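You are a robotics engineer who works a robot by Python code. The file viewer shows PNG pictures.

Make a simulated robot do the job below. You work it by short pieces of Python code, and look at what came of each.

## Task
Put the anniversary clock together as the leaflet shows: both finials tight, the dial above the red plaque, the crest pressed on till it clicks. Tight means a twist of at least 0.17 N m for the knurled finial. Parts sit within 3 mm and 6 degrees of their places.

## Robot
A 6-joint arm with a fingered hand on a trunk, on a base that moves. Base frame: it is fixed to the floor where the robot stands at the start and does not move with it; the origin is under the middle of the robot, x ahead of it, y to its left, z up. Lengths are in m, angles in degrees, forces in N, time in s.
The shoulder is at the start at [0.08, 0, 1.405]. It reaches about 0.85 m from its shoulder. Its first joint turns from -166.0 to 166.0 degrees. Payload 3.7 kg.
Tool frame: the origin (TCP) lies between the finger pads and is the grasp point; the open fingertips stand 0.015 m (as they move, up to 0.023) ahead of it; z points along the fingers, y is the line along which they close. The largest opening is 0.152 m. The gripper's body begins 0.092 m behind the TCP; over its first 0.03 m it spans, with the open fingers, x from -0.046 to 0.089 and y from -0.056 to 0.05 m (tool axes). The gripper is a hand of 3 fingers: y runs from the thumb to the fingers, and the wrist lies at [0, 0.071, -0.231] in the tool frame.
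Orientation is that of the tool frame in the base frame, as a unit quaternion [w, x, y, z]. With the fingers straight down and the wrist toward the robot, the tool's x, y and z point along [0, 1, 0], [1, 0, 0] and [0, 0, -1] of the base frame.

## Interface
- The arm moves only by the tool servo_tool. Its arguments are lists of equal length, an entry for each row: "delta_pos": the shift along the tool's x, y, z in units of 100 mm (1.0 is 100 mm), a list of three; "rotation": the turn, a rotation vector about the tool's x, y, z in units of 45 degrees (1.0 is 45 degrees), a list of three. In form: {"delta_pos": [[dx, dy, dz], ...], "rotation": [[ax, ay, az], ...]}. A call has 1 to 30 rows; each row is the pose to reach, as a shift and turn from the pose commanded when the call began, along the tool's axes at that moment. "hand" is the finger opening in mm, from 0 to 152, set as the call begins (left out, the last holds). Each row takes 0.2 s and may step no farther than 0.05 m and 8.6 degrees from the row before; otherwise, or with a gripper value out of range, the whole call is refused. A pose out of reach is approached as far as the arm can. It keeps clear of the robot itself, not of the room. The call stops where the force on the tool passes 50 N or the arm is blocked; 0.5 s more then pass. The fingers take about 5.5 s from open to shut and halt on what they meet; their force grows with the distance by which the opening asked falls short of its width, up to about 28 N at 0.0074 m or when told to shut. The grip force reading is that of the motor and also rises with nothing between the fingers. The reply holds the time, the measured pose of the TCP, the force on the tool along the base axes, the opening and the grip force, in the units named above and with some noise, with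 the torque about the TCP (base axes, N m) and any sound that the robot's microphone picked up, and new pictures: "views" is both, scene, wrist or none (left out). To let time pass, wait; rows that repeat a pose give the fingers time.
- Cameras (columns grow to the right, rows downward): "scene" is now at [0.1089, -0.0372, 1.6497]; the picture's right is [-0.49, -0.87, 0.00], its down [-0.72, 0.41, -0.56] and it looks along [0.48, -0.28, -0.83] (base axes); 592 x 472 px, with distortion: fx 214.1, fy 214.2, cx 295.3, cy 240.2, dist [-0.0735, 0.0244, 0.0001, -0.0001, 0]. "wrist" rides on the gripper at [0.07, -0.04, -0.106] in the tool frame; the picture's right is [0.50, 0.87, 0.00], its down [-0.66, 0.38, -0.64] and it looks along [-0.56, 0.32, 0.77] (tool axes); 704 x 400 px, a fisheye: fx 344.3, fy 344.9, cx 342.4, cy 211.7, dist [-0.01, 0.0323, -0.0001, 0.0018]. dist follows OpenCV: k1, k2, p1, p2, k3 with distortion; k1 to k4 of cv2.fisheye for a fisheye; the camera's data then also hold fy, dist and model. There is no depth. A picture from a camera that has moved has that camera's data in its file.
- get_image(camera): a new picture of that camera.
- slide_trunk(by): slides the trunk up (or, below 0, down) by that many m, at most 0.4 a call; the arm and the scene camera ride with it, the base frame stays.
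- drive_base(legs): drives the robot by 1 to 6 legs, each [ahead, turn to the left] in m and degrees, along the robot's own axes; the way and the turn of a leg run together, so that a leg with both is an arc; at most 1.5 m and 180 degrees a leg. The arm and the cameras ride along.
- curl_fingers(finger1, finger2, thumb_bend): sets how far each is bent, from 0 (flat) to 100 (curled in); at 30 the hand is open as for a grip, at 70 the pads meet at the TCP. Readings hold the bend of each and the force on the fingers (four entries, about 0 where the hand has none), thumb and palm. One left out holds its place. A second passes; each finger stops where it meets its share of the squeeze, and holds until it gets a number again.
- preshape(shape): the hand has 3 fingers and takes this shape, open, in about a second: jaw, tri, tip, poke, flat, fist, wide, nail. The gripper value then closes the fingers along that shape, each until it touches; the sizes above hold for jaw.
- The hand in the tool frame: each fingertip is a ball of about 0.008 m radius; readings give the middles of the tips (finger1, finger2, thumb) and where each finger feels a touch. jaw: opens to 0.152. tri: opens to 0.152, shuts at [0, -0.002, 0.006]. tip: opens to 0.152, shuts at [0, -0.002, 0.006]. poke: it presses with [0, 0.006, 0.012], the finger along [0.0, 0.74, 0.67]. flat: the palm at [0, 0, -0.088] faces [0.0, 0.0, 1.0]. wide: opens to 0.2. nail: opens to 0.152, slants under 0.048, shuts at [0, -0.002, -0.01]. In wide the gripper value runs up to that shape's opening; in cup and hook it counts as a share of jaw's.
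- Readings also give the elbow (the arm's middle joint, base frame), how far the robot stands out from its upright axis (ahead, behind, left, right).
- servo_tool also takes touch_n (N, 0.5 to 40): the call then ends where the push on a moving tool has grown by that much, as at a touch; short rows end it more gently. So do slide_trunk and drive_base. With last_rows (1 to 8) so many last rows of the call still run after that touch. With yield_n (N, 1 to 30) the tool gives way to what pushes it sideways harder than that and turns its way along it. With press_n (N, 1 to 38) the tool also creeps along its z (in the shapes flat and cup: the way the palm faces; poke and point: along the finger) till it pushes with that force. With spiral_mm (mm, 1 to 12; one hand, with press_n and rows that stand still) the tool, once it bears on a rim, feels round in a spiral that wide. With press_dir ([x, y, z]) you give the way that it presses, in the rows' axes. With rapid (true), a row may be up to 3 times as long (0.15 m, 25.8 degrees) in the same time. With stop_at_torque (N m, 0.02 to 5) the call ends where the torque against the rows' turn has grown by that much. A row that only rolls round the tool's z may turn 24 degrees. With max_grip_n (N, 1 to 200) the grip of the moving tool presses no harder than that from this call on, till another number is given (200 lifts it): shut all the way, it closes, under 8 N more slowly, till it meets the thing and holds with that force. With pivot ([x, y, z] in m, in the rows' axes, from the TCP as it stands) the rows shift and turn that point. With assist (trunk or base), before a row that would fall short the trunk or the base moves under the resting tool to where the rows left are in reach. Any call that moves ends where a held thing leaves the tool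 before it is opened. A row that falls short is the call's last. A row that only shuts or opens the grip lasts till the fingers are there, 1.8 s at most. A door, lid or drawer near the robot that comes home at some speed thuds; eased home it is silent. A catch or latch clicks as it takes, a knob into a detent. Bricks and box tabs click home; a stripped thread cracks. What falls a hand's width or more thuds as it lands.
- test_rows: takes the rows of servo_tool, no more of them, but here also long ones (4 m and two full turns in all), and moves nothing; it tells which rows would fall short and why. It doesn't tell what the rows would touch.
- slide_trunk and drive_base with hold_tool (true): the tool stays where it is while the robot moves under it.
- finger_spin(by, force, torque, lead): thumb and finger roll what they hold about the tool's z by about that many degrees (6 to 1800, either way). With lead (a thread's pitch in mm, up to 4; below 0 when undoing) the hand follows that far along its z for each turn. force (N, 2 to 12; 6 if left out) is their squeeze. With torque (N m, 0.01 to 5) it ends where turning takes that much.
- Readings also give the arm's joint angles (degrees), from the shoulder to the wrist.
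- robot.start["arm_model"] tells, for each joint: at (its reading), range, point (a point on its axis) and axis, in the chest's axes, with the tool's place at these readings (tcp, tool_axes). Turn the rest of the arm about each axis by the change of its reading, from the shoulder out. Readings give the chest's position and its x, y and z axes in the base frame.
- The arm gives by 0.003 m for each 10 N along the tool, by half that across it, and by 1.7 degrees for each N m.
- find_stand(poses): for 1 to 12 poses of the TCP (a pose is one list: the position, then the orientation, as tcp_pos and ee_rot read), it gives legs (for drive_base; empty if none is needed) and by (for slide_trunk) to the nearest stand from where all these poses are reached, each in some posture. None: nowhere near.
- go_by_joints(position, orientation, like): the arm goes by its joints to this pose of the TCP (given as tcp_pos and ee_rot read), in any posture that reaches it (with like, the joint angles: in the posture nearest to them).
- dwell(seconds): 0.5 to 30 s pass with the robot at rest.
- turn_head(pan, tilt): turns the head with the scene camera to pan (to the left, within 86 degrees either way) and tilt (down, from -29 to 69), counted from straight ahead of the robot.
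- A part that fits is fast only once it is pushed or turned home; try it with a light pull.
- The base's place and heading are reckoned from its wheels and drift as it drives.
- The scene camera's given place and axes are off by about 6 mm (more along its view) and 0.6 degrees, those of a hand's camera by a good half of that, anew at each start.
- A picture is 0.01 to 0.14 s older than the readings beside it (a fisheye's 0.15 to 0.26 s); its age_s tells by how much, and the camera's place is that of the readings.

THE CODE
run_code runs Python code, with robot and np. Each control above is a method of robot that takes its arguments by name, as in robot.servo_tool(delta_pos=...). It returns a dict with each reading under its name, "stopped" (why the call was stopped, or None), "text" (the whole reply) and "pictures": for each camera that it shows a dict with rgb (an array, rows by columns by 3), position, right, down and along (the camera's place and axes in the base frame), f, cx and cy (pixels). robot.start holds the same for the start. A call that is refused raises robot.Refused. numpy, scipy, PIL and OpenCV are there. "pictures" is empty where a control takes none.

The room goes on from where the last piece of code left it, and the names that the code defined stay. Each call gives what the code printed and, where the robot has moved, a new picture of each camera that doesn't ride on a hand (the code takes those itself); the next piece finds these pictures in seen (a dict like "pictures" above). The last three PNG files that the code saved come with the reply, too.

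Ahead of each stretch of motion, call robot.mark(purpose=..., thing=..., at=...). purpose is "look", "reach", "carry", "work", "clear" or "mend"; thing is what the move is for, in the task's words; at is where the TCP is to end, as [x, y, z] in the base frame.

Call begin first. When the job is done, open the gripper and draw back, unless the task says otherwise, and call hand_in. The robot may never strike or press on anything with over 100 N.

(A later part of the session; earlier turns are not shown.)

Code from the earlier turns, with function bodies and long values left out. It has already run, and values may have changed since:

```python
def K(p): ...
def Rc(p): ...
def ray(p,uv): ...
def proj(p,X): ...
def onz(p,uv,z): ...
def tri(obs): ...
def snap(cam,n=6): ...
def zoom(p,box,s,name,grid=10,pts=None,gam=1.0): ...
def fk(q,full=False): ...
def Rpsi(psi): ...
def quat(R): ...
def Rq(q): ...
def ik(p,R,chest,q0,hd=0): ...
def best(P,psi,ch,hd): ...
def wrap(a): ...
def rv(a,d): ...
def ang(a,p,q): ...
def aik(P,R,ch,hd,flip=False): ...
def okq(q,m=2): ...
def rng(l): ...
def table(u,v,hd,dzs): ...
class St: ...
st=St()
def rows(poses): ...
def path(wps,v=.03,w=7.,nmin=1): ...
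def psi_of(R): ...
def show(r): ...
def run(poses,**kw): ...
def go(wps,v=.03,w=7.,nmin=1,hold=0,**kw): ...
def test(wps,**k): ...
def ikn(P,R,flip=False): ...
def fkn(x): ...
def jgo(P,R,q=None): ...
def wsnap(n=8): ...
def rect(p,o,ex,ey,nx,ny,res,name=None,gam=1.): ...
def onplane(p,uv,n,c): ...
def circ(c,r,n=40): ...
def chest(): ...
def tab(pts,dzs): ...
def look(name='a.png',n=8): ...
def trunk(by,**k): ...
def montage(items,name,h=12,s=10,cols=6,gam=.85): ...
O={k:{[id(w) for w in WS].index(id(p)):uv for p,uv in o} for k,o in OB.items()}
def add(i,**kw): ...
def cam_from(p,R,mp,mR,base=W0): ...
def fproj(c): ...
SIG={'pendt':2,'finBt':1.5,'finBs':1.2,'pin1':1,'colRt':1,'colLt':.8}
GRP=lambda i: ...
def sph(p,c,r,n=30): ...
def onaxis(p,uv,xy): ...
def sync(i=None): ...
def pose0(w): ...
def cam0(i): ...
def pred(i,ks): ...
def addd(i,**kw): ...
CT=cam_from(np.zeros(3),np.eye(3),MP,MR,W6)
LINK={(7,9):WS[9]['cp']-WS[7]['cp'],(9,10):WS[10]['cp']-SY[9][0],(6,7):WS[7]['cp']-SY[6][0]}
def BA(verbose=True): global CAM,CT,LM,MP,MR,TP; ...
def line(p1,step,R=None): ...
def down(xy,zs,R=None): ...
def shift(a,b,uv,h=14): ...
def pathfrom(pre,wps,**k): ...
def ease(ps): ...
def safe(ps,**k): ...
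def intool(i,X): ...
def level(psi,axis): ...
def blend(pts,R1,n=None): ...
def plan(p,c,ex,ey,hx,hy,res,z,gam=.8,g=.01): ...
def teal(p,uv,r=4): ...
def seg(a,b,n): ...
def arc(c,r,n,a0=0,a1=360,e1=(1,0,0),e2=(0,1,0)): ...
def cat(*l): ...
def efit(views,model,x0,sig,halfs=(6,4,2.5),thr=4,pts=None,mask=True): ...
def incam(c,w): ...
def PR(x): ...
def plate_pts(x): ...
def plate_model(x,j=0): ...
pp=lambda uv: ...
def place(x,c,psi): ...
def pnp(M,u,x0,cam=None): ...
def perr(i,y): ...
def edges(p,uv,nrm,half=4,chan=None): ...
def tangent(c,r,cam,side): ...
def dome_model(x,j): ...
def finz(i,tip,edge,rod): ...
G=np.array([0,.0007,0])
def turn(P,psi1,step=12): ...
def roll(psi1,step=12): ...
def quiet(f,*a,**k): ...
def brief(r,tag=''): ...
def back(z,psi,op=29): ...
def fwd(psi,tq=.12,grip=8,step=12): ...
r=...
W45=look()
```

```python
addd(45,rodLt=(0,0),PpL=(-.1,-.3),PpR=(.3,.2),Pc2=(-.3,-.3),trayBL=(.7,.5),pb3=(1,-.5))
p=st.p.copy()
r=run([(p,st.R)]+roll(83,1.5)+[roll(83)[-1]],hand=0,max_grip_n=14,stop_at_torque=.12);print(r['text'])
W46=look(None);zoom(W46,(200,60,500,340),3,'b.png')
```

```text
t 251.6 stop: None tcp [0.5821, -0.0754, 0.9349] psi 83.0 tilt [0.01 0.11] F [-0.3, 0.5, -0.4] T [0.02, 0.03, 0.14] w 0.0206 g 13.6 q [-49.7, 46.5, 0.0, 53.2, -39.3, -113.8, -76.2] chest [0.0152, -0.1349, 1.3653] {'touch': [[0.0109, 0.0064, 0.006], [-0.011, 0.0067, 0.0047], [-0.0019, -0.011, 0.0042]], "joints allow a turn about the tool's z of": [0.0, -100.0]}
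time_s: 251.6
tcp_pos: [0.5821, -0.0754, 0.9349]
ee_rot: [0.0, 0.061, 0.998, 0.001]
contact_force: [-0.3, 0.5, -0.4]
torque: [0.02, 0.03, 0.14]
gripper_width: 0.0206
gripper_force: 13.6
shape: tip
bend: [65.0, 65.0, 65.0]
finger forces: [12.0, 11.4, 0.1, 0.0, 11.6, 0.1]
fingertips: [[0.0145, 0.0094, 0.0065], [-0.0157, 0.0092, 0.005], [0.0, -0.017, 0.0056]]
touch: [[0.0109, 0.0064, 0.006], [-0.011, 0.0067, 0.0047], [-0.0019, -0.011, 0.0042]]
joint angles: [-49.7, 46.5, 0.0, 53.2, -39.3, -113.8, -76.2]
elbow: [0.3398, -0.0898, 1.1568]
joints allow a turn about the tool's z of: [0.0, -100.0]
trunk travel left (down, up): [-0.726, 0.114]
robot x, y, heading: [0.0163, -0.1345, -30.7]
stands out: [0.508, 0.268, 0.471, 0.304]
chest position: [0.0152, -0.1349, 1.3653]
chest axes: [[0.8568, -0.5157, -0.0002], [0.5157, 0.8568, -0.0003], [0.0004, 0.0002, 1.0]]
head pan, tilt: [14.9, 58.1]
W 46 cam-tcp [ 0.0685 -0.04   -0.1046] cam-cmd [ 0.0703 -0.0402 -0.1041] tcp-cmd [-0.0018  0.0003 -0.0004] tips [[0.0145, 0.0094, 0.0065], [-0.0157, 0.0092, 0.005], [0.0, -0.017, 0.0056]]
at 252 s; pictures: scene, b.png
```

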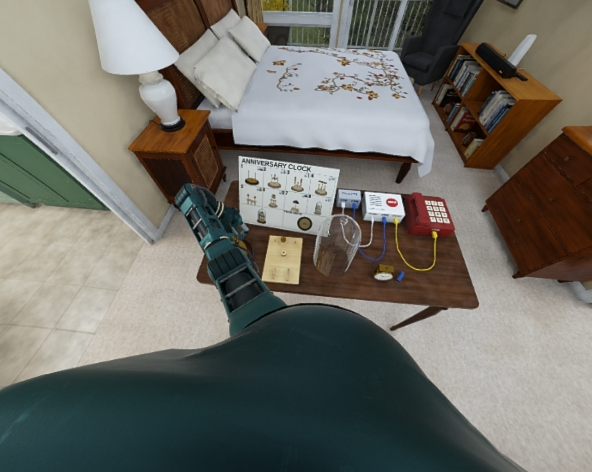

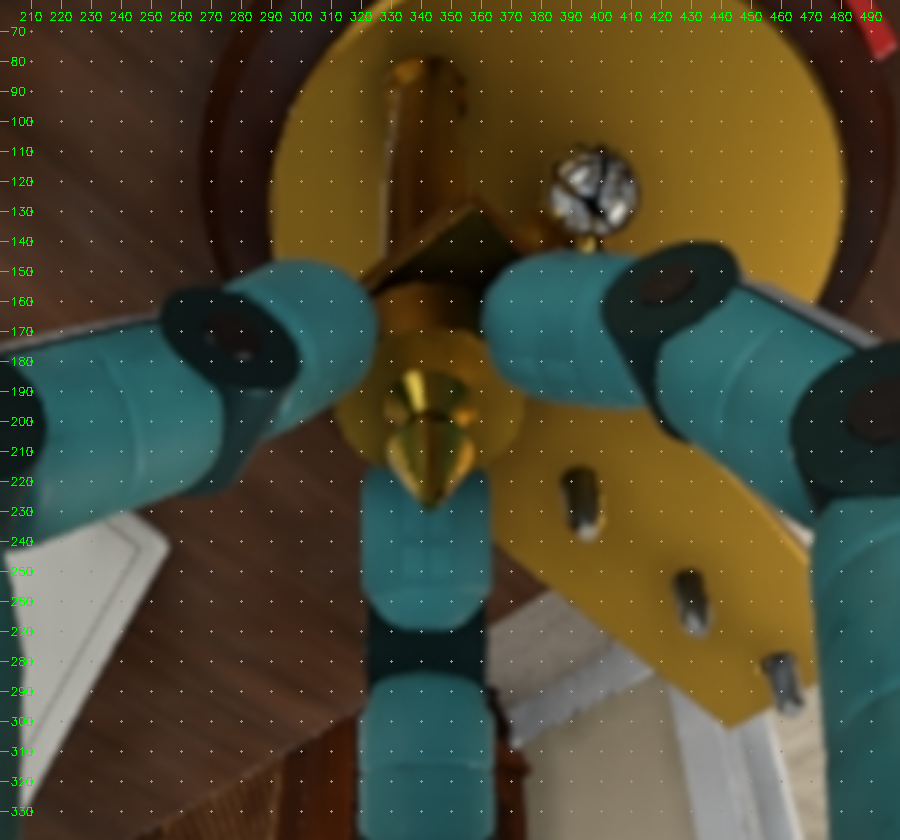

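```python
Pc=np.array([.5838,-.0753,0])
r=back(.935,180);brief(r,'back')
r=fwd(105,tq=.24,grip=15,step=4);brief(r,'tight');print(r['text'][-400:],r['finger forces'])
W47=look()
montage(pred(47,'rodLt PpL PpR Pc2 pb2 pb1'),'c.png',h=17,s=6,cols=7)
```

```text
back t 254.7 psi 179.8 [0.5831, -0.0749, 0.9341] F [-0.7, 0.2, -0.1] T [0.01, 0.02, -0.03] w 0.0294 g 0.2  
tight t 260.0 psi 141.6 [0.5829, -0.0755, 0.9338] F [0.1, 0.1, -0.1] T [-0.02, -0.01, 0.15] w 0.0214 g 14.3 stopped in row 12: the torque grew by the amount asked; the commanded pose is now the measured one 
.0, -40.0]
trunk travel left (down, up): [-0.726, 0.114]
robot x, y, heading: [0.0163, -0.1345, -30.8]
stands out: [0.521, 0.268, 0.406, 0.304]
chest position: [0.0146, -0.1351, 1.3653]
chest axes: [[0.8567, -0.5158, 0.0002], [0.5158, 0.8567, 0.0001], [-0.0002, 0.0, 1.0]]
head pan, tilt: [14.9, 58.1]
stopped in row 12: the torque grew by the amount asked; the commanded pose is now the measured one [13.5, 13.3, 0.0, 0.0, 13.9, 0.1]
W 47 cam-tcp [ 0.0703 -0.0408 -0.106 ] cam-cmd [ 0.0719 -0.0398 -0.1043] tcp-cmd [-0.0009 -0.0002 -0.0012] tips [[0.0149, 0.0089, 0.0049], [-0.015, 0.0087, 0.0048], [-0.0002, -0.0168, 0.0046]]
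at 260 s; pictures: scene, a.png, c.png
```

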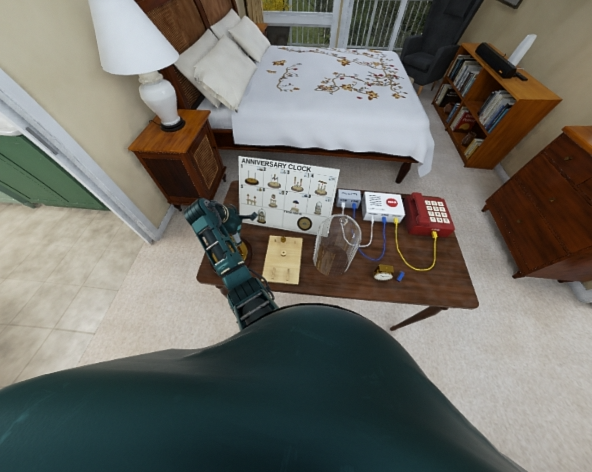

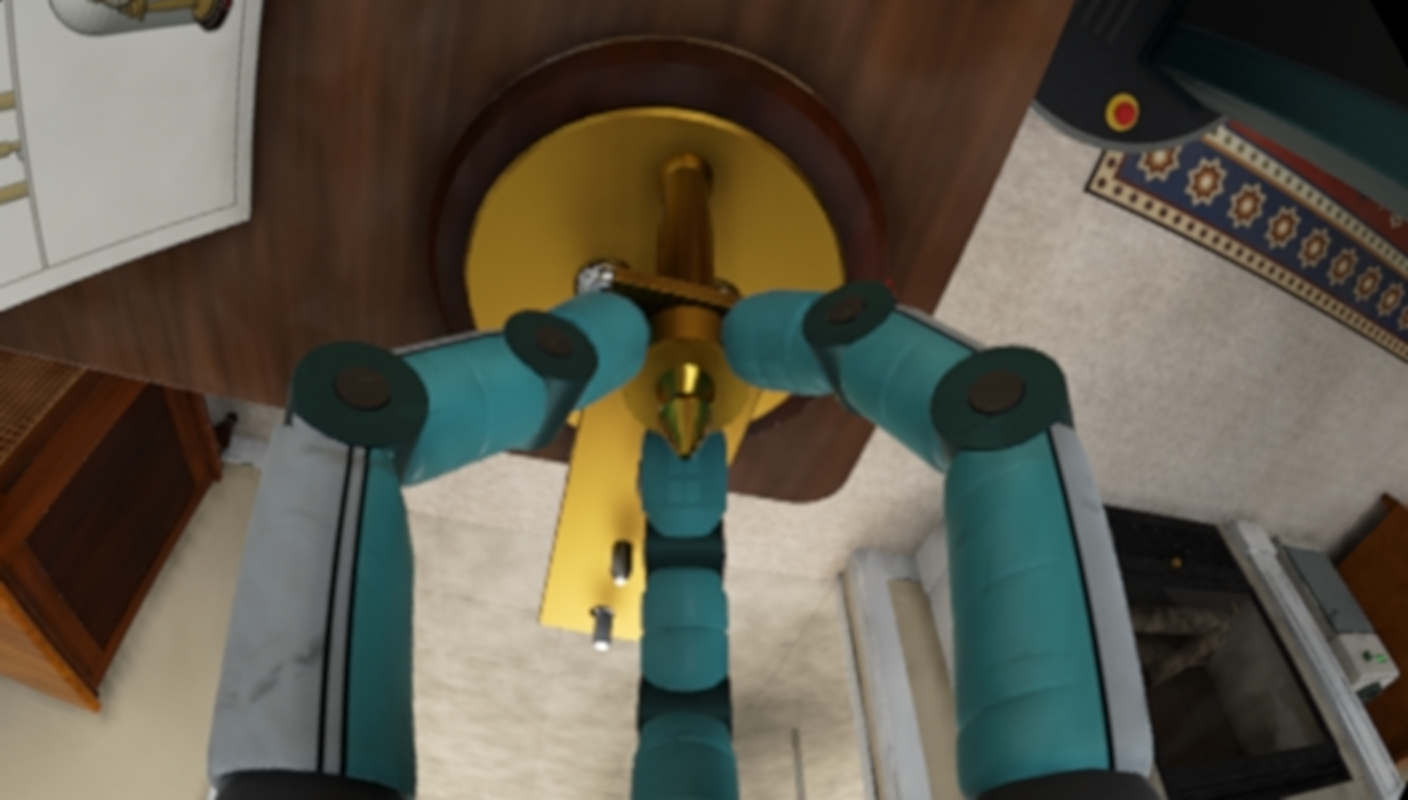

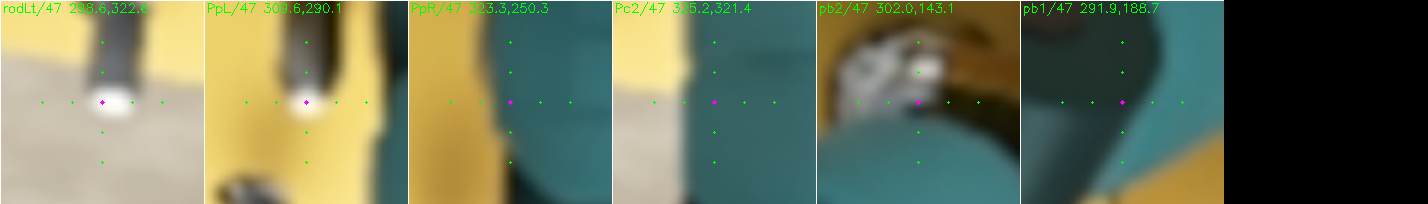

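```python
print(r.get('touch'))
r=run(roll(129,2.5),stop_at_torque=.2)
```

```text
[[0.0103, 0.0058, 0.0052], [-0.0101, 0.0052, 0.0049], [0.0002, -0.0118, 0.0044]]
t 262.7 stop: None tcp [0.5829, -0.0755, 0.9337] psi 129.6 tilt [0.54 0.19] F [-1.1, -0.2, -0.1] T [-0.02, -0.01, 0.29] w 0.0216 g 14.4 q [-50.0, 34.3, 0.0, 76.8, -37.0, -93.1, -118.6] chest [0.0148, -0.135, 1.3653] {'touch': [[0.01, 0.007, 0.0059], [-0.0108, 0.0069, 0.0045], [0.0008, -0.0121, 0.0052]], "joints allow a turn about the tool's z of": [50.0, -50.0]}
at 263 s; pictures: scene
```

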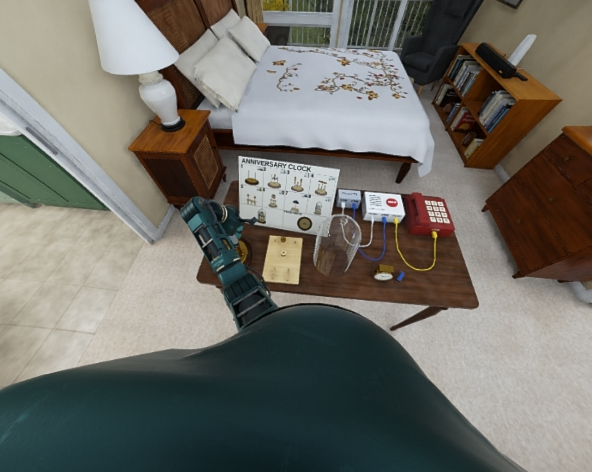

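```python
robot.mark(purpose='clear',thing='finial',at=[.583,-.075,.975])
st.p=np.array([.5833,-.0754,.9342]);p=st.p.copy()
r=run([(p,st.R)]+down(p,[.937,.943,.951]),hand=28)
fB=LM['finBs'].copy();robot.mark(purpose='reach',thing='finial',at=[fB[0],fB[1],.805])
r=safe(path([([p[0],p[1]-.002,.975],128),([.598,-.16,.965],116),([fB[0]-.002,fB[1]+.012,.91],105),([fB[0],fB[1],.885],103)]),hand=40)
trunk(-.04);W48=look()
montage(pred(48,'finBs trayBL trayFL leafBL'),'b.png',h=32,s=5,cols=4)
```

```text
t 264.5 stop: None tcp [0.5827, -0.0757, 0.9517] psi 128.6 tilt [0.65 0.23] F [0.4, -0.9, -0.2] T [0.01, 0.05, -0.03] w 0.0273 g 0.1 q [-50.0, 35.1, 0.0, 79.0, -37.5, -96.1, -119.7] chest [0.0149, -0.1351, 1.3653] {"joints allow a turn about the tool's z of": [40.0, -50.0]}
t 267.0 stop: None tcp [0.6138, -0.2649, 0.8846] psi 102.5 tilt [0.29 0.49] F [-0.4, -0.4, 0.0] T [0.0, -0.01, 0.0] w 0.04 g 0.0 q [-28.7, 41.1, 0.0, 53.2, -38.2, -83.6, -104.1] chest [0.0149, -0.1351, 1.3653] {"joints allow a turn about the tool's z of": [30.0, -60.0]}
t 268.2 stop: None tcp [0.6131, -0.2641, 0.8446] psi 102.6 tilt [0.3  0.38] F [0.2, -0.4, 0.3] T [0.0, -0.01, -0.01] w 0.04 g 0.0 q [-28.8, 40.9, 0.0, 53.9, -38.3, -83.9, -104.3] chest [0.0148, -0.1349, 1.3248] {}
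W 48 cam-tcp [ 0.0704 -0.0421 -0.1051] cam-cmd [ 0.0724 -0.0406 -0.1045] tcp-cmd [-0.0014  0.0014  0.0001] tips [[0.0244, 0.0135, 0.0067], [-0.0255, 0.015, 0.006], [-0.0005, -0.0282, 0.0065]]
at 268 s; pictures: scene, a.png, b.png
```

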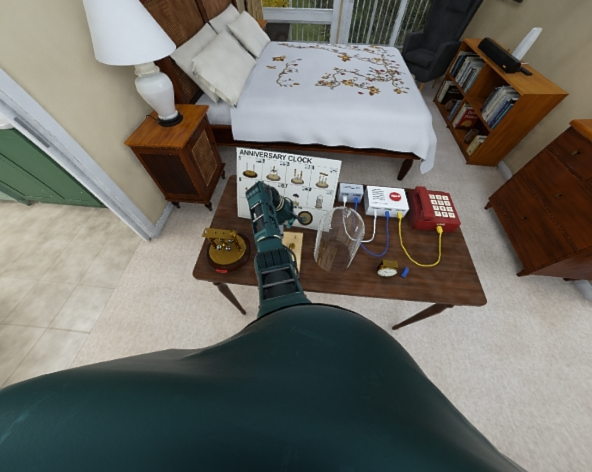

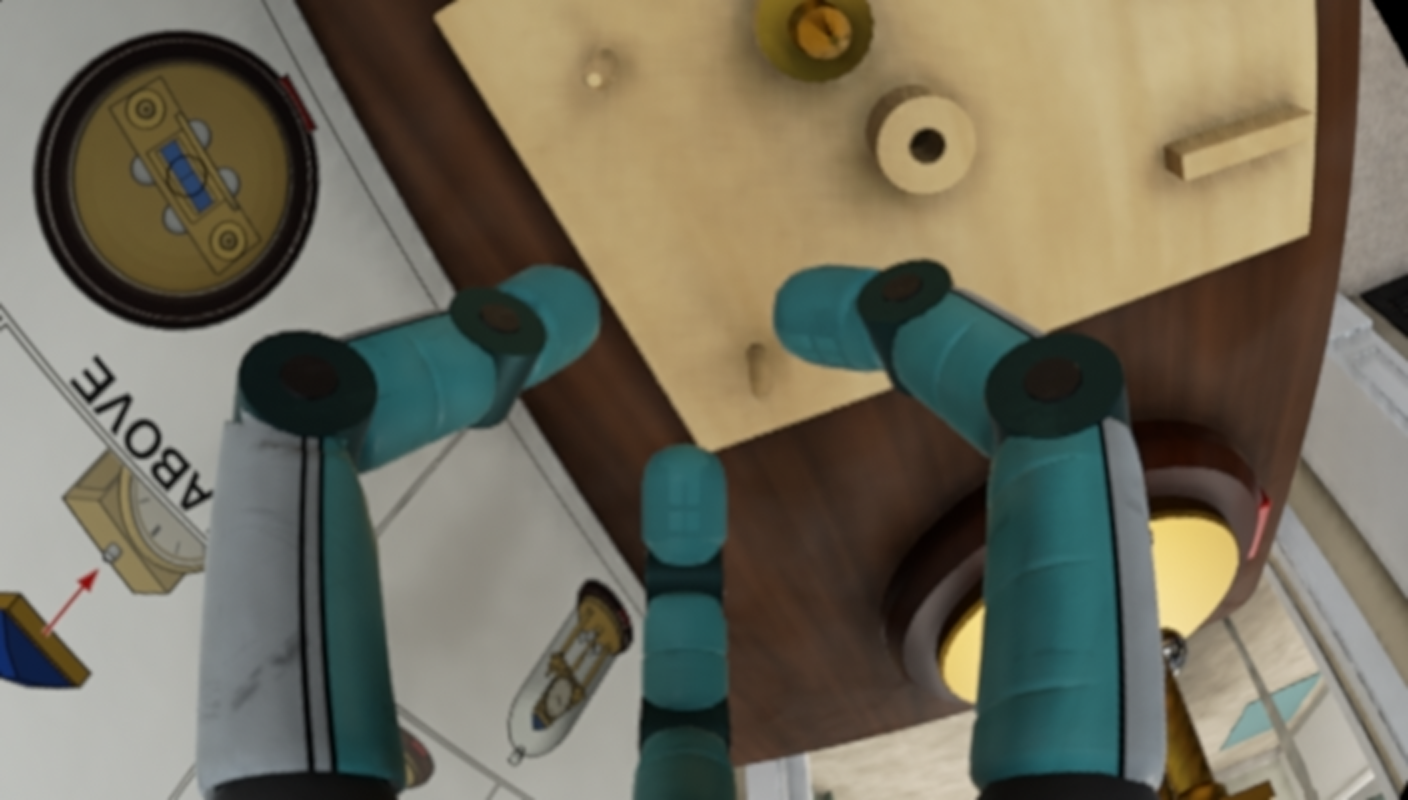

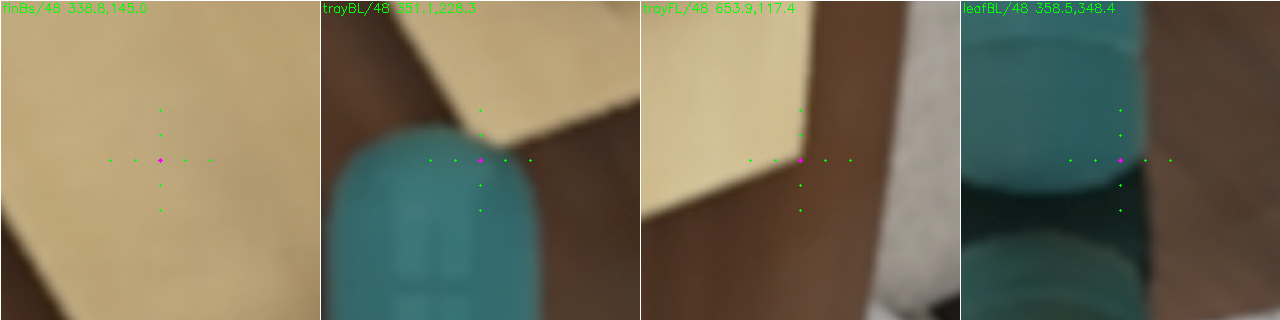

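```python
print(st.r['text'][-500:])
print('45 pred',proj(cam0(45),LM['finBs']))
c=cam0(48);print(onz(c,(407,12),.802),'holder',onz(c,(463.5,73),.801),'trayBR',onz(c,(216.5,8),.789),LM['trayBR'])
zoom(W48,(340,0,500,110),8,'a.png')
S4=snap('scene',10);zoom(S4,(185,170,425,300),6,'b.png',0)
```

```text
.1, 0.0, 0.1, 0.1, 0.1]
fingertips: [[0.0244, 0.0135, 0.0067], [-0.0255, 0.015, 0.006], [-0.0005, -0.0282, 0.0065]]
joint angles: [-28.8, 40.9, 0.0, 53.9, -38.3, -83.9, -104.3]
elbow: [0.3319, -0.1864, 1.0915]
trunk travel left (down, up): [-0.686, 0.154]
robot x, y, heading: [0.0163, -0.1345, -30.7]
stands out: [0.636, 0.268, 0.308, 0.304]
chest position: [0.0148, -0.1349, 1.3248]
chest axes: [[0.8567, -0.5157, 0.0003], [0.5157, 0.8567, 0.0], [-0.0002, 0.0001, 1.0]]
head pan, tilt: [14.9, 58.1]
45 pred [102.8823  11.118 ]
[ 0.5478 -0.2885  0.802 ] holder [ 0.5474 -0.2499  0.801 ] trayBR [ 0.6027 -0.3525  0.789 ] [ 0.604  -0.3538  0.7883]
at 268 s; pictures: a.png, b.png
```

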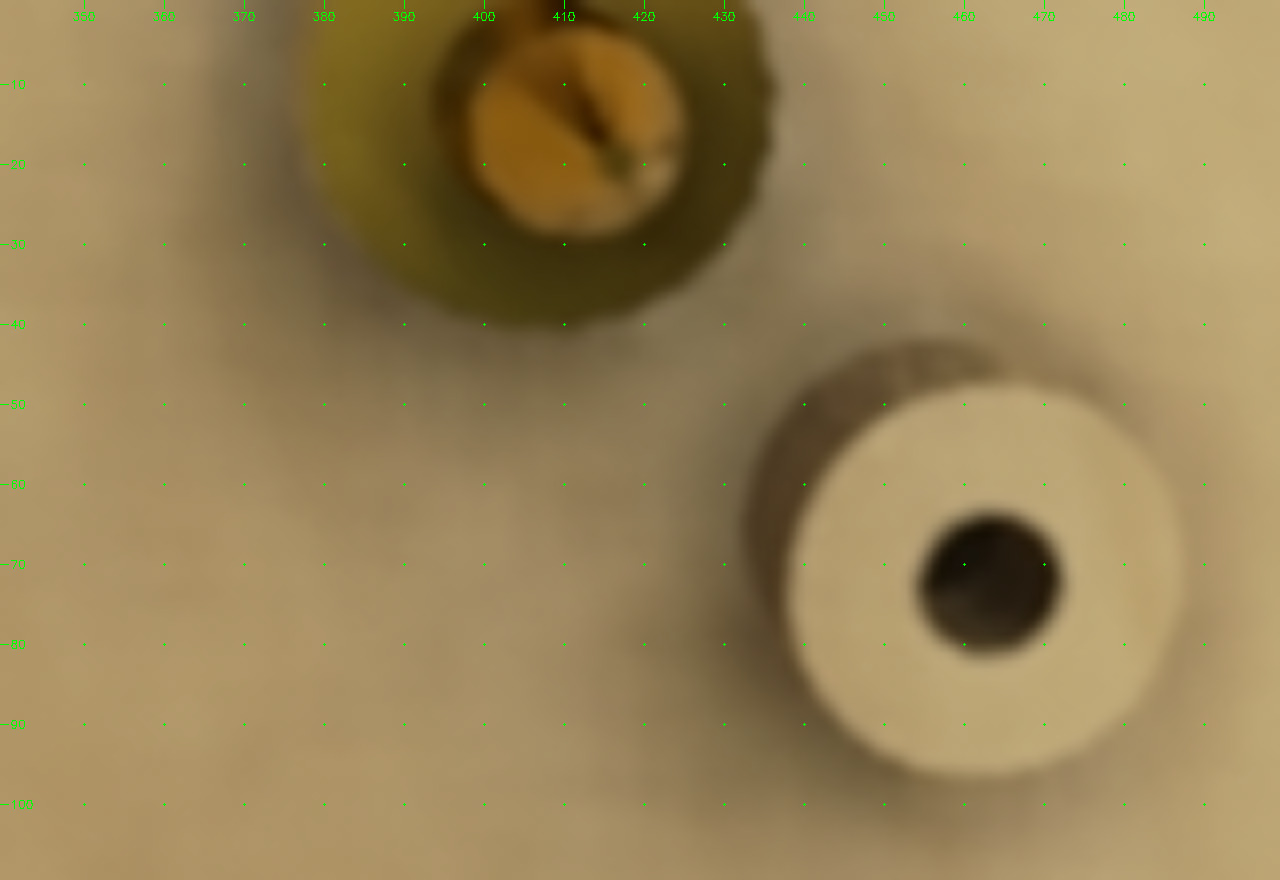

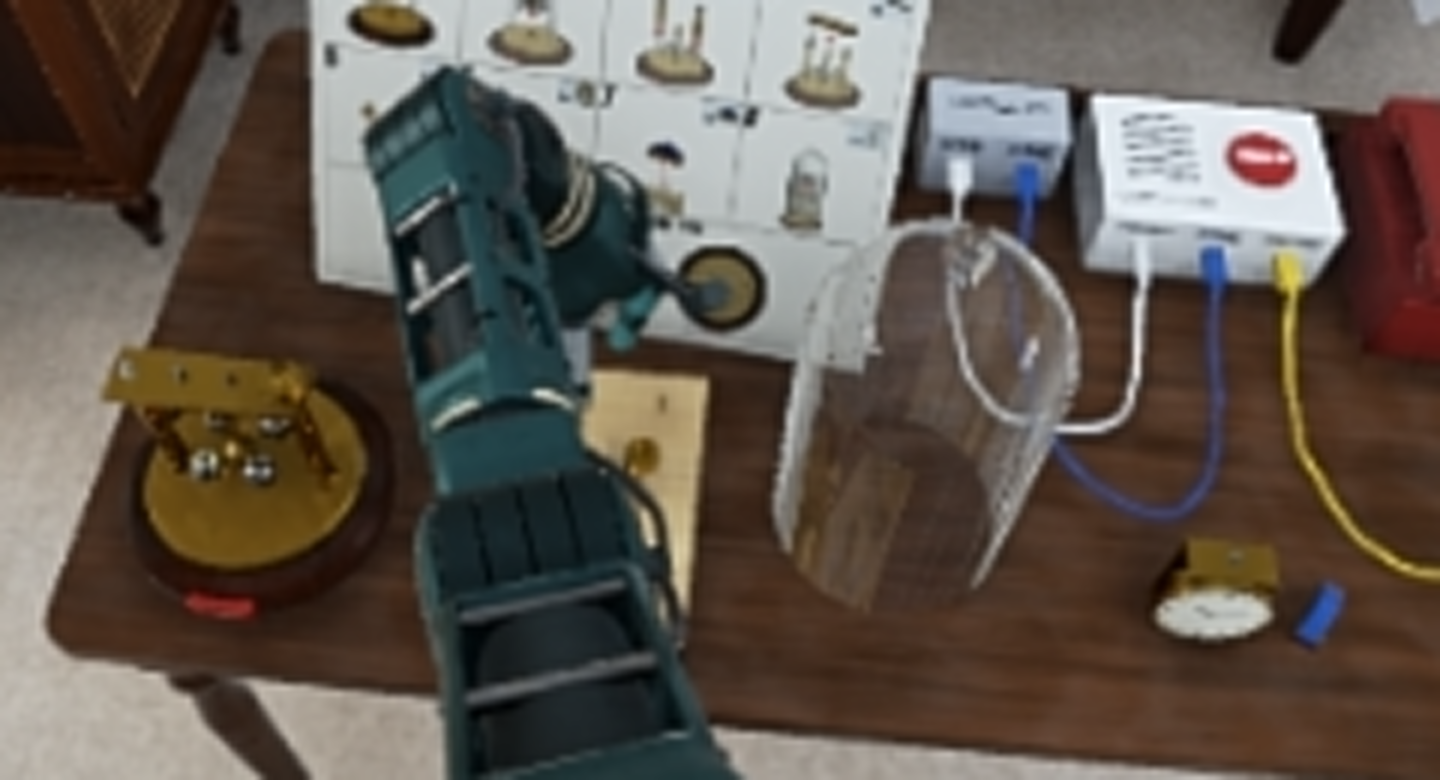

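```python
add(48,trayFL=(654.2,117),trayBR=(216.5,8),trayBL=(353,226.7),hold=(463.2,72.5));add(13,hold=(450,70.5));add(15,hold=(470.5,92.5));add(30,hold=(116,42.5));add(29,hold=(163,21.7));add(37,hold=(460,238));SIG['hold']=.7
BA('hold');fB=onz(CAM[48],(407,11.8),.8017);print(fB)
sync(48);robot.mark(purpose='reach',thing='finial',at=[fB[0],fB[1],.805]);p48=st.p.copy()
r=safe(ease(path([([.58,-.277,.85],90),([fB[0],fB[1],.843],80)],v=.02,w=6)))
W49=look();LINK[(48,49)]=W49['cp']-p48
montage(pred(49,'trayBL trayFL trayBR leafBL hold')+[('fB',W49,proj(cam0(49),fB))],'b.png',h=30,s=6,cols=3)
```

```text
rms px 0.28 mount [ 0.0698 -0.0411 -0.1061] sd mm [0.3 0.3 1.9] rot [-0.01 -0.21  0.18]
bad [('rodRb', 9, array([ 1.3, -0.4]))]
 v 41 [ 0.5835 -0.075   0.9354] dp [-0.3 -0.5 -0.8] dr [-0.02  0.03 -0.04] tilt [1.   0.18] psi 114.33 p-cmd [-0.2 -0.  -2.5]
 v 45 [ 0.5821 -0.0759  0.9353] dp [-0.3 -0.3  0.4] dr [-0.01 -0.01 -0.  ] tilt [0.33 0.11] psi 92.42 p-cmd [-1.7 -0.2  0. ]
 v 48 [ 0.6138 -0.2651  0.8456] dp [ 0.7 -0.6  1.1] dr [-0.05 -0.06 -0.02] tilt [0.43 0.31] psi 102.62 p-cmd [-0.7  0.4  1.1]
  hold [ 0.548  -0.25    0.8009] [0.3 0.3 1.9]
[ 0.5485 -0.289   0.8017]
t 269.8 stop: None tcp [0.5464, -0.2898, 0.842] psi 80.1 tilt [-0.09  0.24] F [-0.4, -0.3, 0.6] T [0.03, 0.0, -0.01] w 0.04 g 0.2 q [-25.7, 33.0, 0.0, 67.9, -40.6, -101.4, -93.8] chest [0.0152, -0.135, 1.3248] {"joints allow a turn about the tool's z of": [30.0, -80.0]}
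W 49 cam-tcp [ 0.0673 -0.0409 -0.1036] cam-cmd [ 0.0688 -0.0426 -0.1026] tcp-cmd [-0.0021 -0.0008 -0.001 ] tips [[0.0244, 0.0135, 0.0067], [-0.0255, 0.015, 0.006], [-0.0005, -0.0282, 0.0065]]
at 270 s; pictures: scene, a.png, b.png
```

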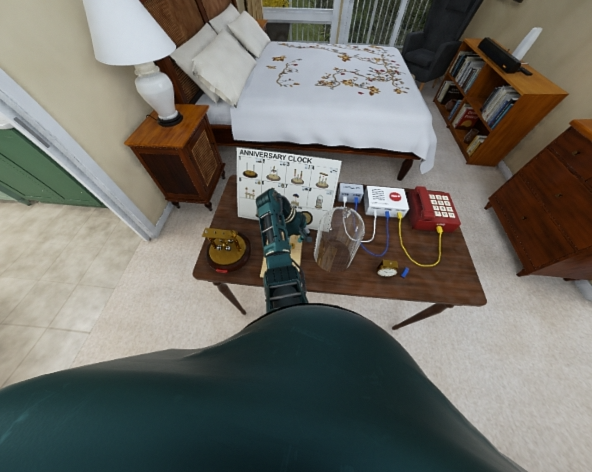

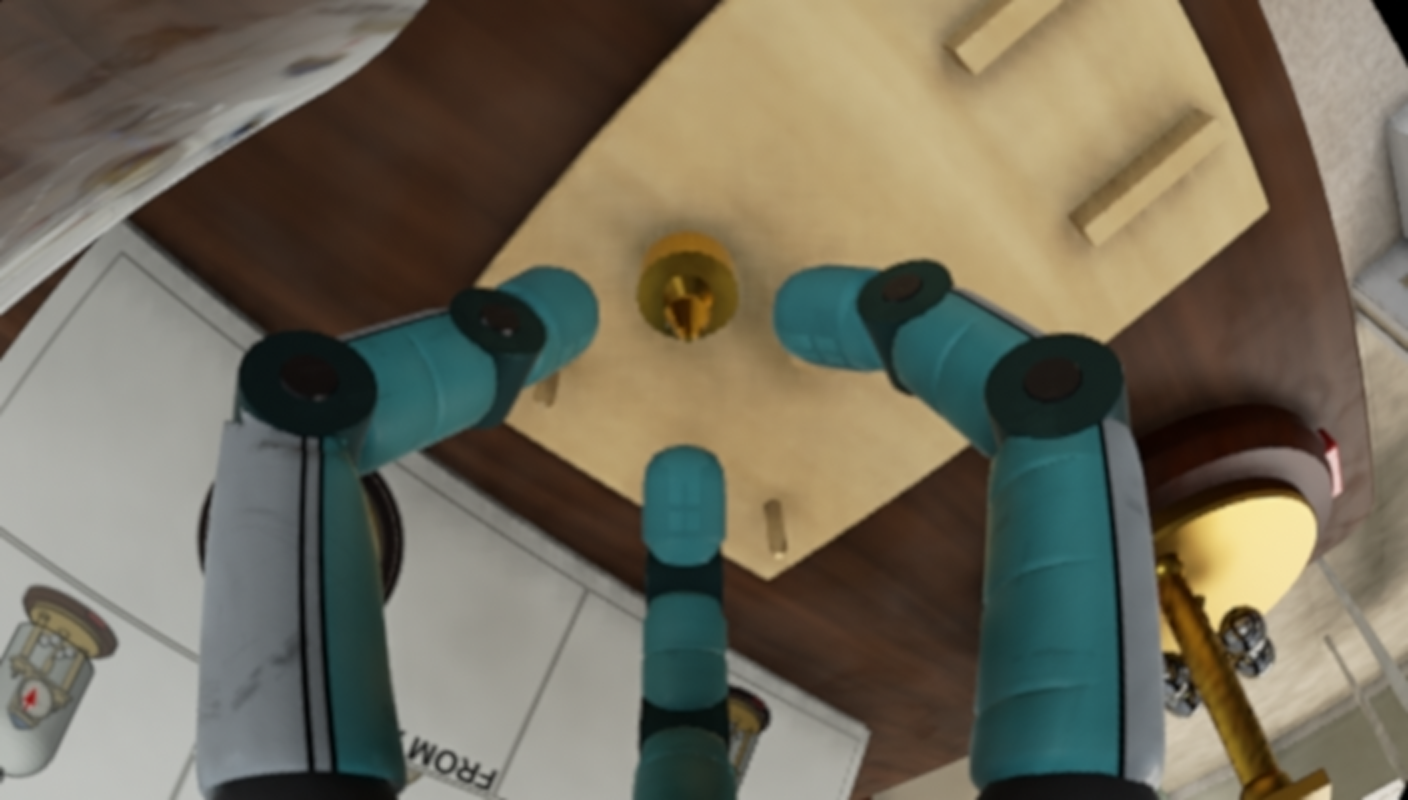

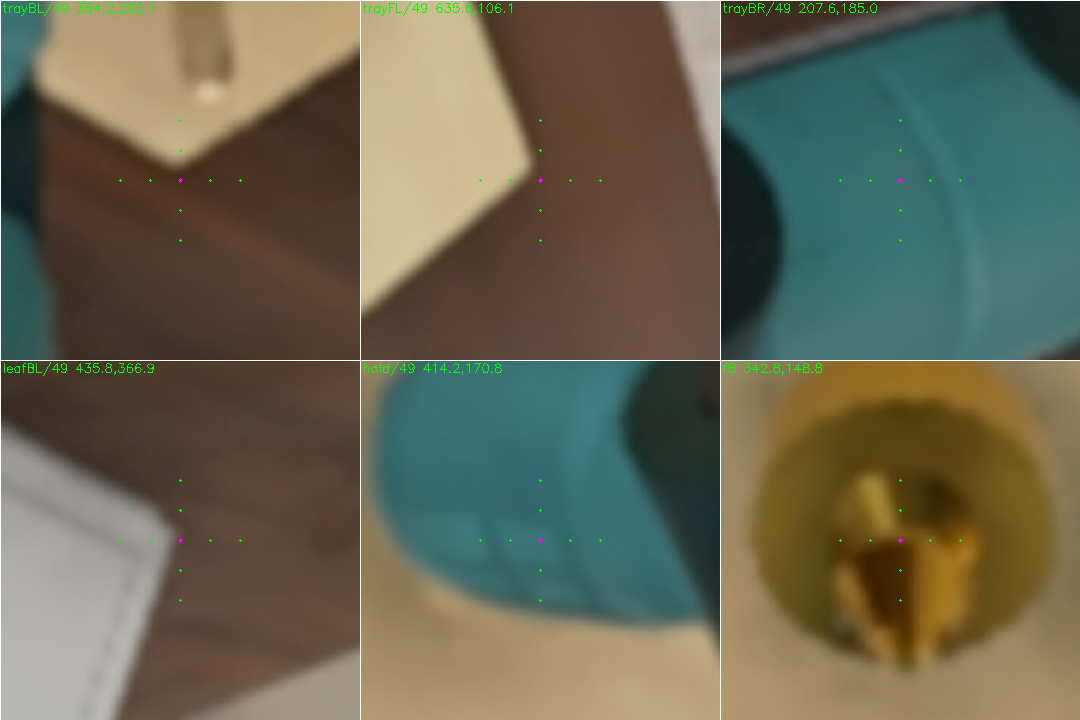

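```python
addd(49,trayBL=(-.4,-1.6),trayFL=(-.8,-2),leafBL=(-.6,-2.5));add(49,fB2=(343.3,147.8));add(48,fB2=(407,11.8))
BA('fB2');sync(49);R=Rpsi(80);T=LM['fB2']-R@G
r=run(blend([[T[0],T[1],z] for z in[.838,.833,.828,.823,.818,.813,.8095,.807,.8055,.8045]],R,3),touch_n=3)
W50=look(None);zoom(W50,(260,110,430,260),4,'a.png')
g=W50['rgb'][170:200,325:360].mean((0,1));print(g)
if not r['stopped'] and g[2]<50:
    r=run([(st.p,st.R)]*2,hand=0,max_grip_n=10);print(r['finger forces'])
    W51=look(None);zoom(W51,(260,110,430,260),4,'b.png')
```

```text
rms px 0.28 mount [ 0.0697 -0.041  -0.1061] sd mm [0.3 0.3 1.8] rot [-0.   -0.22  0.18]
bad [('rodRb', 9, array([ 1.3, -0.4])), ('leafBL', 37, array([-1.3,  0.3]))]
 v 45 [ 0.5821 -0.0759  0.9353] dp [-0.4 -0.3  0.4] dr [-0.02 -0.01  0.  ] tilt [0.33 0.1 ] psi 92.42 p-cmd [-1.8 -0.2  0. ]
 v 48 [ 0.6137 -0.2651  0.8454] dp [ 0.6 -0.6  0.9] dr [-0.03 -0.06 -0.04] tilt [0.43 0.33] psi 102.60 p-cmd [-0.8  0.4  0.9]
 v 49 [ 0.5483 -0.2895  0.8423] dp [0.5 0.1 1.2] dr [ 0.06 -0.08  0.03] tilt [-0.02  0.32] psi 80.20 p-cmd [-0.2 -0.6 -0.7]
  fB2 [ 0.5485 -0.289   0.8028] [0.4 0.4 2. ]
t 272.2 stop: None tcp [0.5479, -0.2894, 0.8037] psi 80.2 tilt [ 0.08 -0.35] F [0.0, -0.6, -0.1] T [0.0, 0.0, -0.03] w 0.04 g 0.1 q [-26.1, 32.9, 0.0, 59.8, -40.4, -95.0, -87.9] chest [0.0152, -0.135, 1.3248] {"joints allow a turn about the tool's z of": [50.0, -80.0]}
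W 50 cam-tcp [ 0.0702 -0.0404 -0.1062] cam-cmd [ 0.0708 -0.0399 -0.1055] tcp-cmd [-0.0005  0.0003 -0.0008] tips [[0.0244, 0.0135, 0.0067], [-0.0255, 0.015, 0.006], [-0.0005, -0.0282, 0.0065]]
[87.081  63.1086 13.3781]
t 273.9 stop: None tcp [0.5478, -0.2896, 0.8039] psi 80.2 tilt [ 0.08 -0.35] F [-1.1, 0.0, 0.4] T [-0.01, -0.02, -0.02] w 0.0207 g 10.2 q [-26.1, 32.9, 0.0, 59.9, -40.4, -95.0, -88.0] chest [0.0152, -0.135, 1.3248] {'mean force': [-0.16, 0.03, 0.06], 'touch': [[0.0115, 0.0066, 0.0061], [-0.0119, 0.0067, 0.006], [-0.0013, -0.0115, 0.0058]], "joints allow a turn about the tool's z of": [50.0, -80.0]}
[8.4, 9.4, 0.0, 0.0, 8.4, 0.1]
W 51 cam-tcp [ 0.0701 -0.0403 -0.1063] cam-cmd [ 0.0708 -0.04   -0.1058] tcp-cmd [-0.0006  0.0001 -0.0006] tips [[0.0155, 0.0093, 0.0062], [-0.0167, 0.0085, 0.006], [-0.0004, -0.016, 0.0065]]
at 274 s; pictures: scene, a.png, b.png
```

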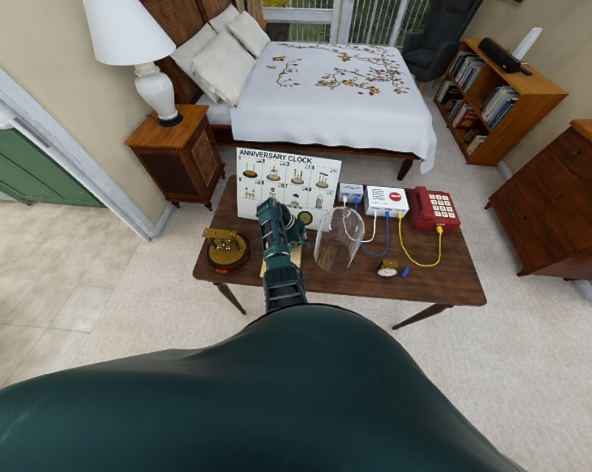

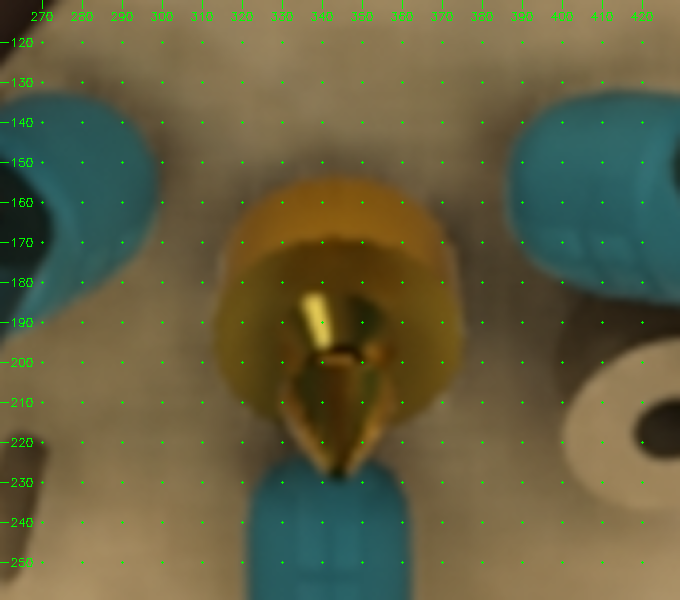

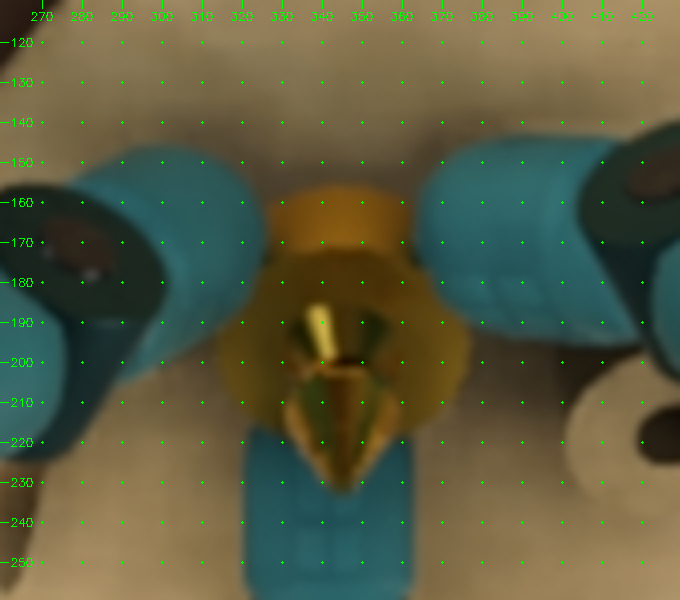

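```python
rL=LM['rodLt'].copy();robot.mark(purpose='carry',thing='finial',at=[rL[0],rL[1],.938])
p=st.p.copy()
ps=pathfrom(down(p,[p[2]+.003,p[2]+.011]),[([p[0]+.001,p[1]+.004,.845],84),([.562,-.245,.92],106),([.588,-.14,.988],145),([.613,-.02,.992],178),([rL[0],rL[1],.972],188)],v=.028,w=7.5)
ps=ease(ps);print(len(ps));r=safe(ps);W52=look();print(r['finger forces'])
zoom(W52,(290,110,400,250),6,'b.png')
montage(pred(52,'rodLt PpL PpR Pc1 Pc2 pb1'),'c.png',h=14,s=8,cols=6)
```

```text
21
t 278.2 stop: None tcp [0.6239, 0.0198, 0.9704] psi -172.0 tilt [ 0.12 -0.56] F [-0.5, 0.2, -0.1] T [0.06, -0.05, -0.02] w 0.0207 g 10.0 q [-52.8, 43.6, 0.0, 76.3, -9.3, -80.8, -168.2] chest [0.0152, -0.135, 1.3248] {'touch': [[0.011, 0.0063, 0.0063], [-0.0105, 0.0074, 0.006], [-0.0006, -0.0109, 0.0055]], "joints allow a turn about the tool's z of": [90.0, 0.0]}
W 52 cam-tcp [ 0.0717 -0.0393 -0.1055] cam-cmd [ 0.0679 -0.0411 -0.1046] tcp-cmd [ 0.0014  0.003  -0.0016] tips [[0.0155, 0.0093, 0.0062], [-0.0167, 0.0085, 0.006], [-0.0004, -0.016, 0.0065]]
[8.5, 9.2, 0.1, 0.0, 8.4, 0.1]
at 278 s; pictures: scene, a.png, b.png, c.png
```

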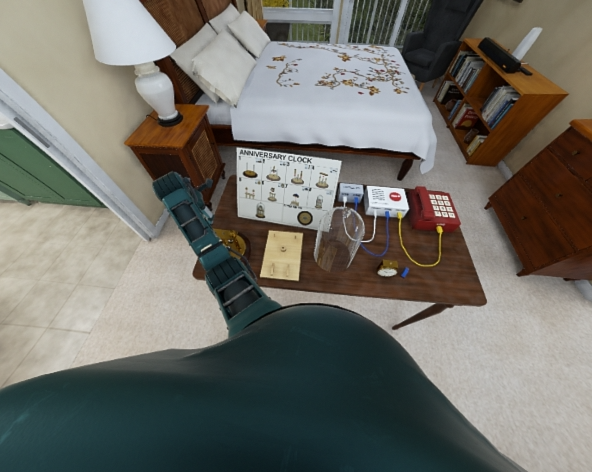

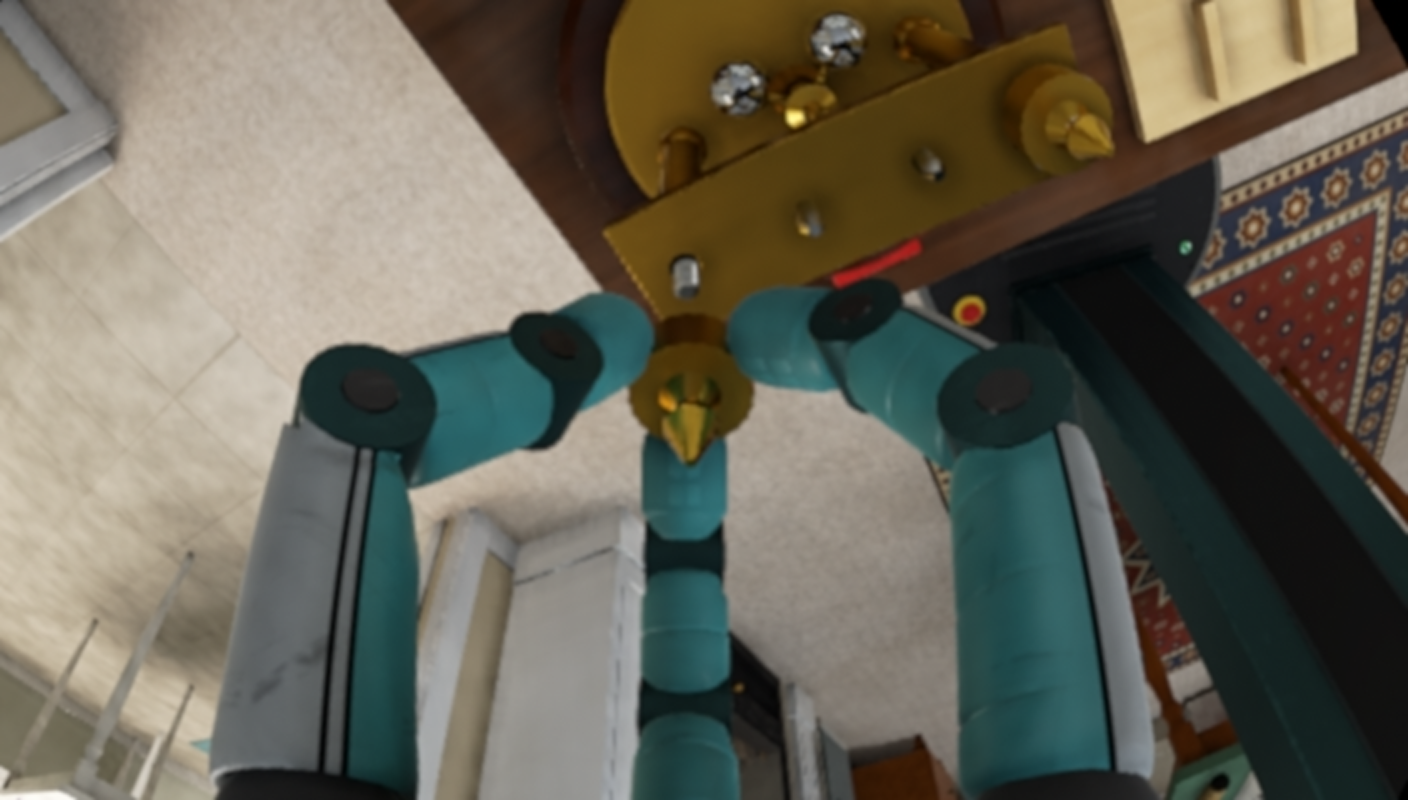

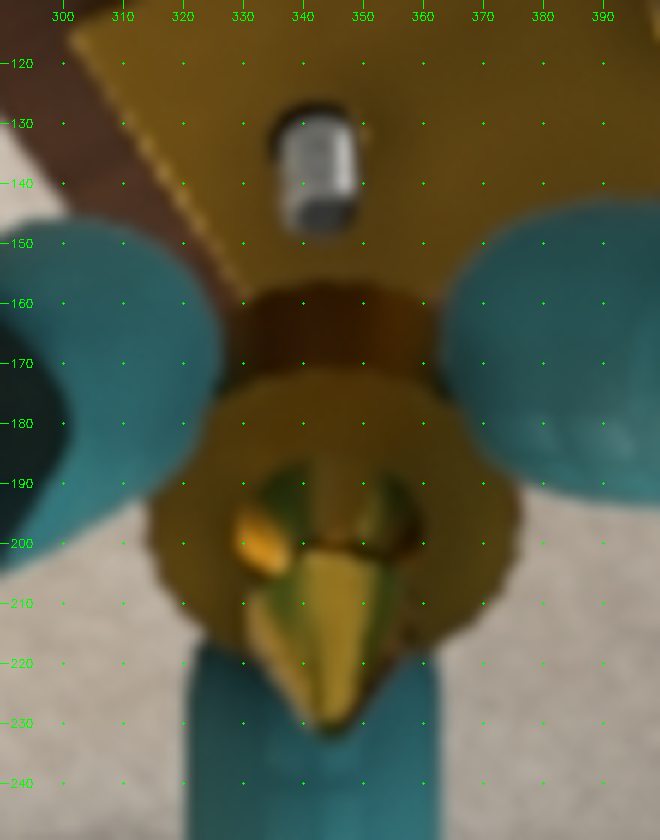

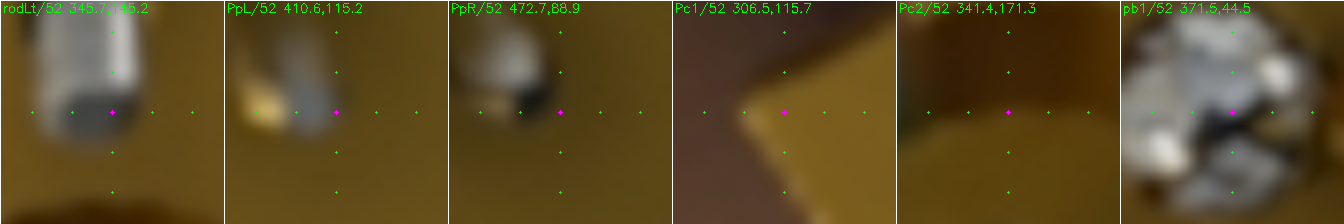

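```python
addd(52,rodLt=(-2.5,.4),PpL=(-3.4,-.2),PpR=(-3.7,-1),Pc1=(-5.5,-.3),pb1=(-2.3,0));add(52,trayFL=(571,71.5),trayFR=(679.5,26))
BA('rodLt rodRt PpL PpR')
ft=onz(CT,(345.2,197),.0012);fb=ft+[.0001,0,.0125];rt=intool(52,LM['rodLt']);print(ft,rt,onz(CT,(343.2,145.6),rt[2]))
sync(52);R=Rpsi(188);T=LM['rodLt']-R@fb;print(T)
r=run(blend([T+[0,0,d] for d in[.021,.016,.011,.006,.003,.001,-.001,-.0025,-.004,-.005,-.006,-.007,-.008,-.009]],R,3),touch_n=2.5)
W53=look(None);zoom(W53,(200,60,500,340),3,'b.png')
```

```text
rms px 0.3 mount [ 0.0698 -0.041  -0.106 ] sd mm [0.3 0.3 1.8] rot [ 0.01 -0.2   0.16]
bad [('rodRb', 9, array([ 1.2, -0.4])), ('leafBL', 37, array([-1.2,  0.3])), ('trayFR', 52, array([-1.1,  0.3]))]
 v 48 [ 0.6137 -0.2651  0.8453] dp [ 0.6 -0.6  0.8] dr [-0.04 -0.07 -0.04] tilt [0.44 0.32] psi 102.60 p-cmd [-0.8  0.4  0.8]
 v 49 [ 0.5483 -0.2895  0.8422] dp [0.5 0.1 1.1] dr [ 0.06 -0.08  0.03] tilt [-0.02  0.31] psi 80.21 p-cmd [-0.2 -0.5 -0.8]
 v 52 [0.6223 0.0182 0.9706] dp [-0.7 -0.8  0.2] dr [-0.01  0.22 -0.3 ] tilt [-0.06 -0.5 ] psi -172.30 p-cmd [-0.2  1.3 -1.4]
  rodLt [0.6225 0.0169 0.931 ] [0.3 0.3 1.9]
  rodRt [ 0.5833 -0.0751  0.931 ] [0.3 0.3 1.9]
  PpL [ 0.6089 -0.0141  0.9305] [0.3 0.4 1.9]
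  PpR [ 0.5961 -0.0435  0.9306] [0.3 0.3 1.9]
[-0.0004  0.0014  0.0012] [ 0.0009 -0.0001  0.0396] [0.0008 0.     0.0396]
[0.6239 0.0168 0.9447]
t 281.9 stop: stopped in row 14: the force on the tool changed by as much as was asked; the commanded pose now lies on the row's line, as far along as the tool got tcp [0.6234, 0.017, 0.9373] psi -171.8 tilt [0.15 0.17] F [-0.4, -0.4, 0.6] T [0.01, -0.01, 0.02] w 0.0208 g 9.8 q [-52.3, 41.4, 0.0, 72.9, -8.5, -75.1, -167.7] chest [0.0149, -0.135, 1.3247] {'touch': [[0.0107, 0.0072, 0.005], [-0.0112, 0.0081, 0.006], [-0.0009, -0.01, 0.0063]], "joints allow a turn about the tool's z of": [80.0, 0.0], 'stopped in row 14': "the force on the tool changed by as much as was asked; the commanded pose now lies on the row's line, as far along as the tool got"}
W 53 cam-tcp [ 0.0727 -0.0418 -0.1051] cam-cmd [ 0.0727 -0.0418 -0.1051] tcp-cmd [0. 0. 0.] tips [[0.0156, 0.0088, 0.0054], [-0.0163, 0.0097, 0.006], [-0.0004, -0.016, 0.0065]]
at 282 s; pictures: scene, b.png
```

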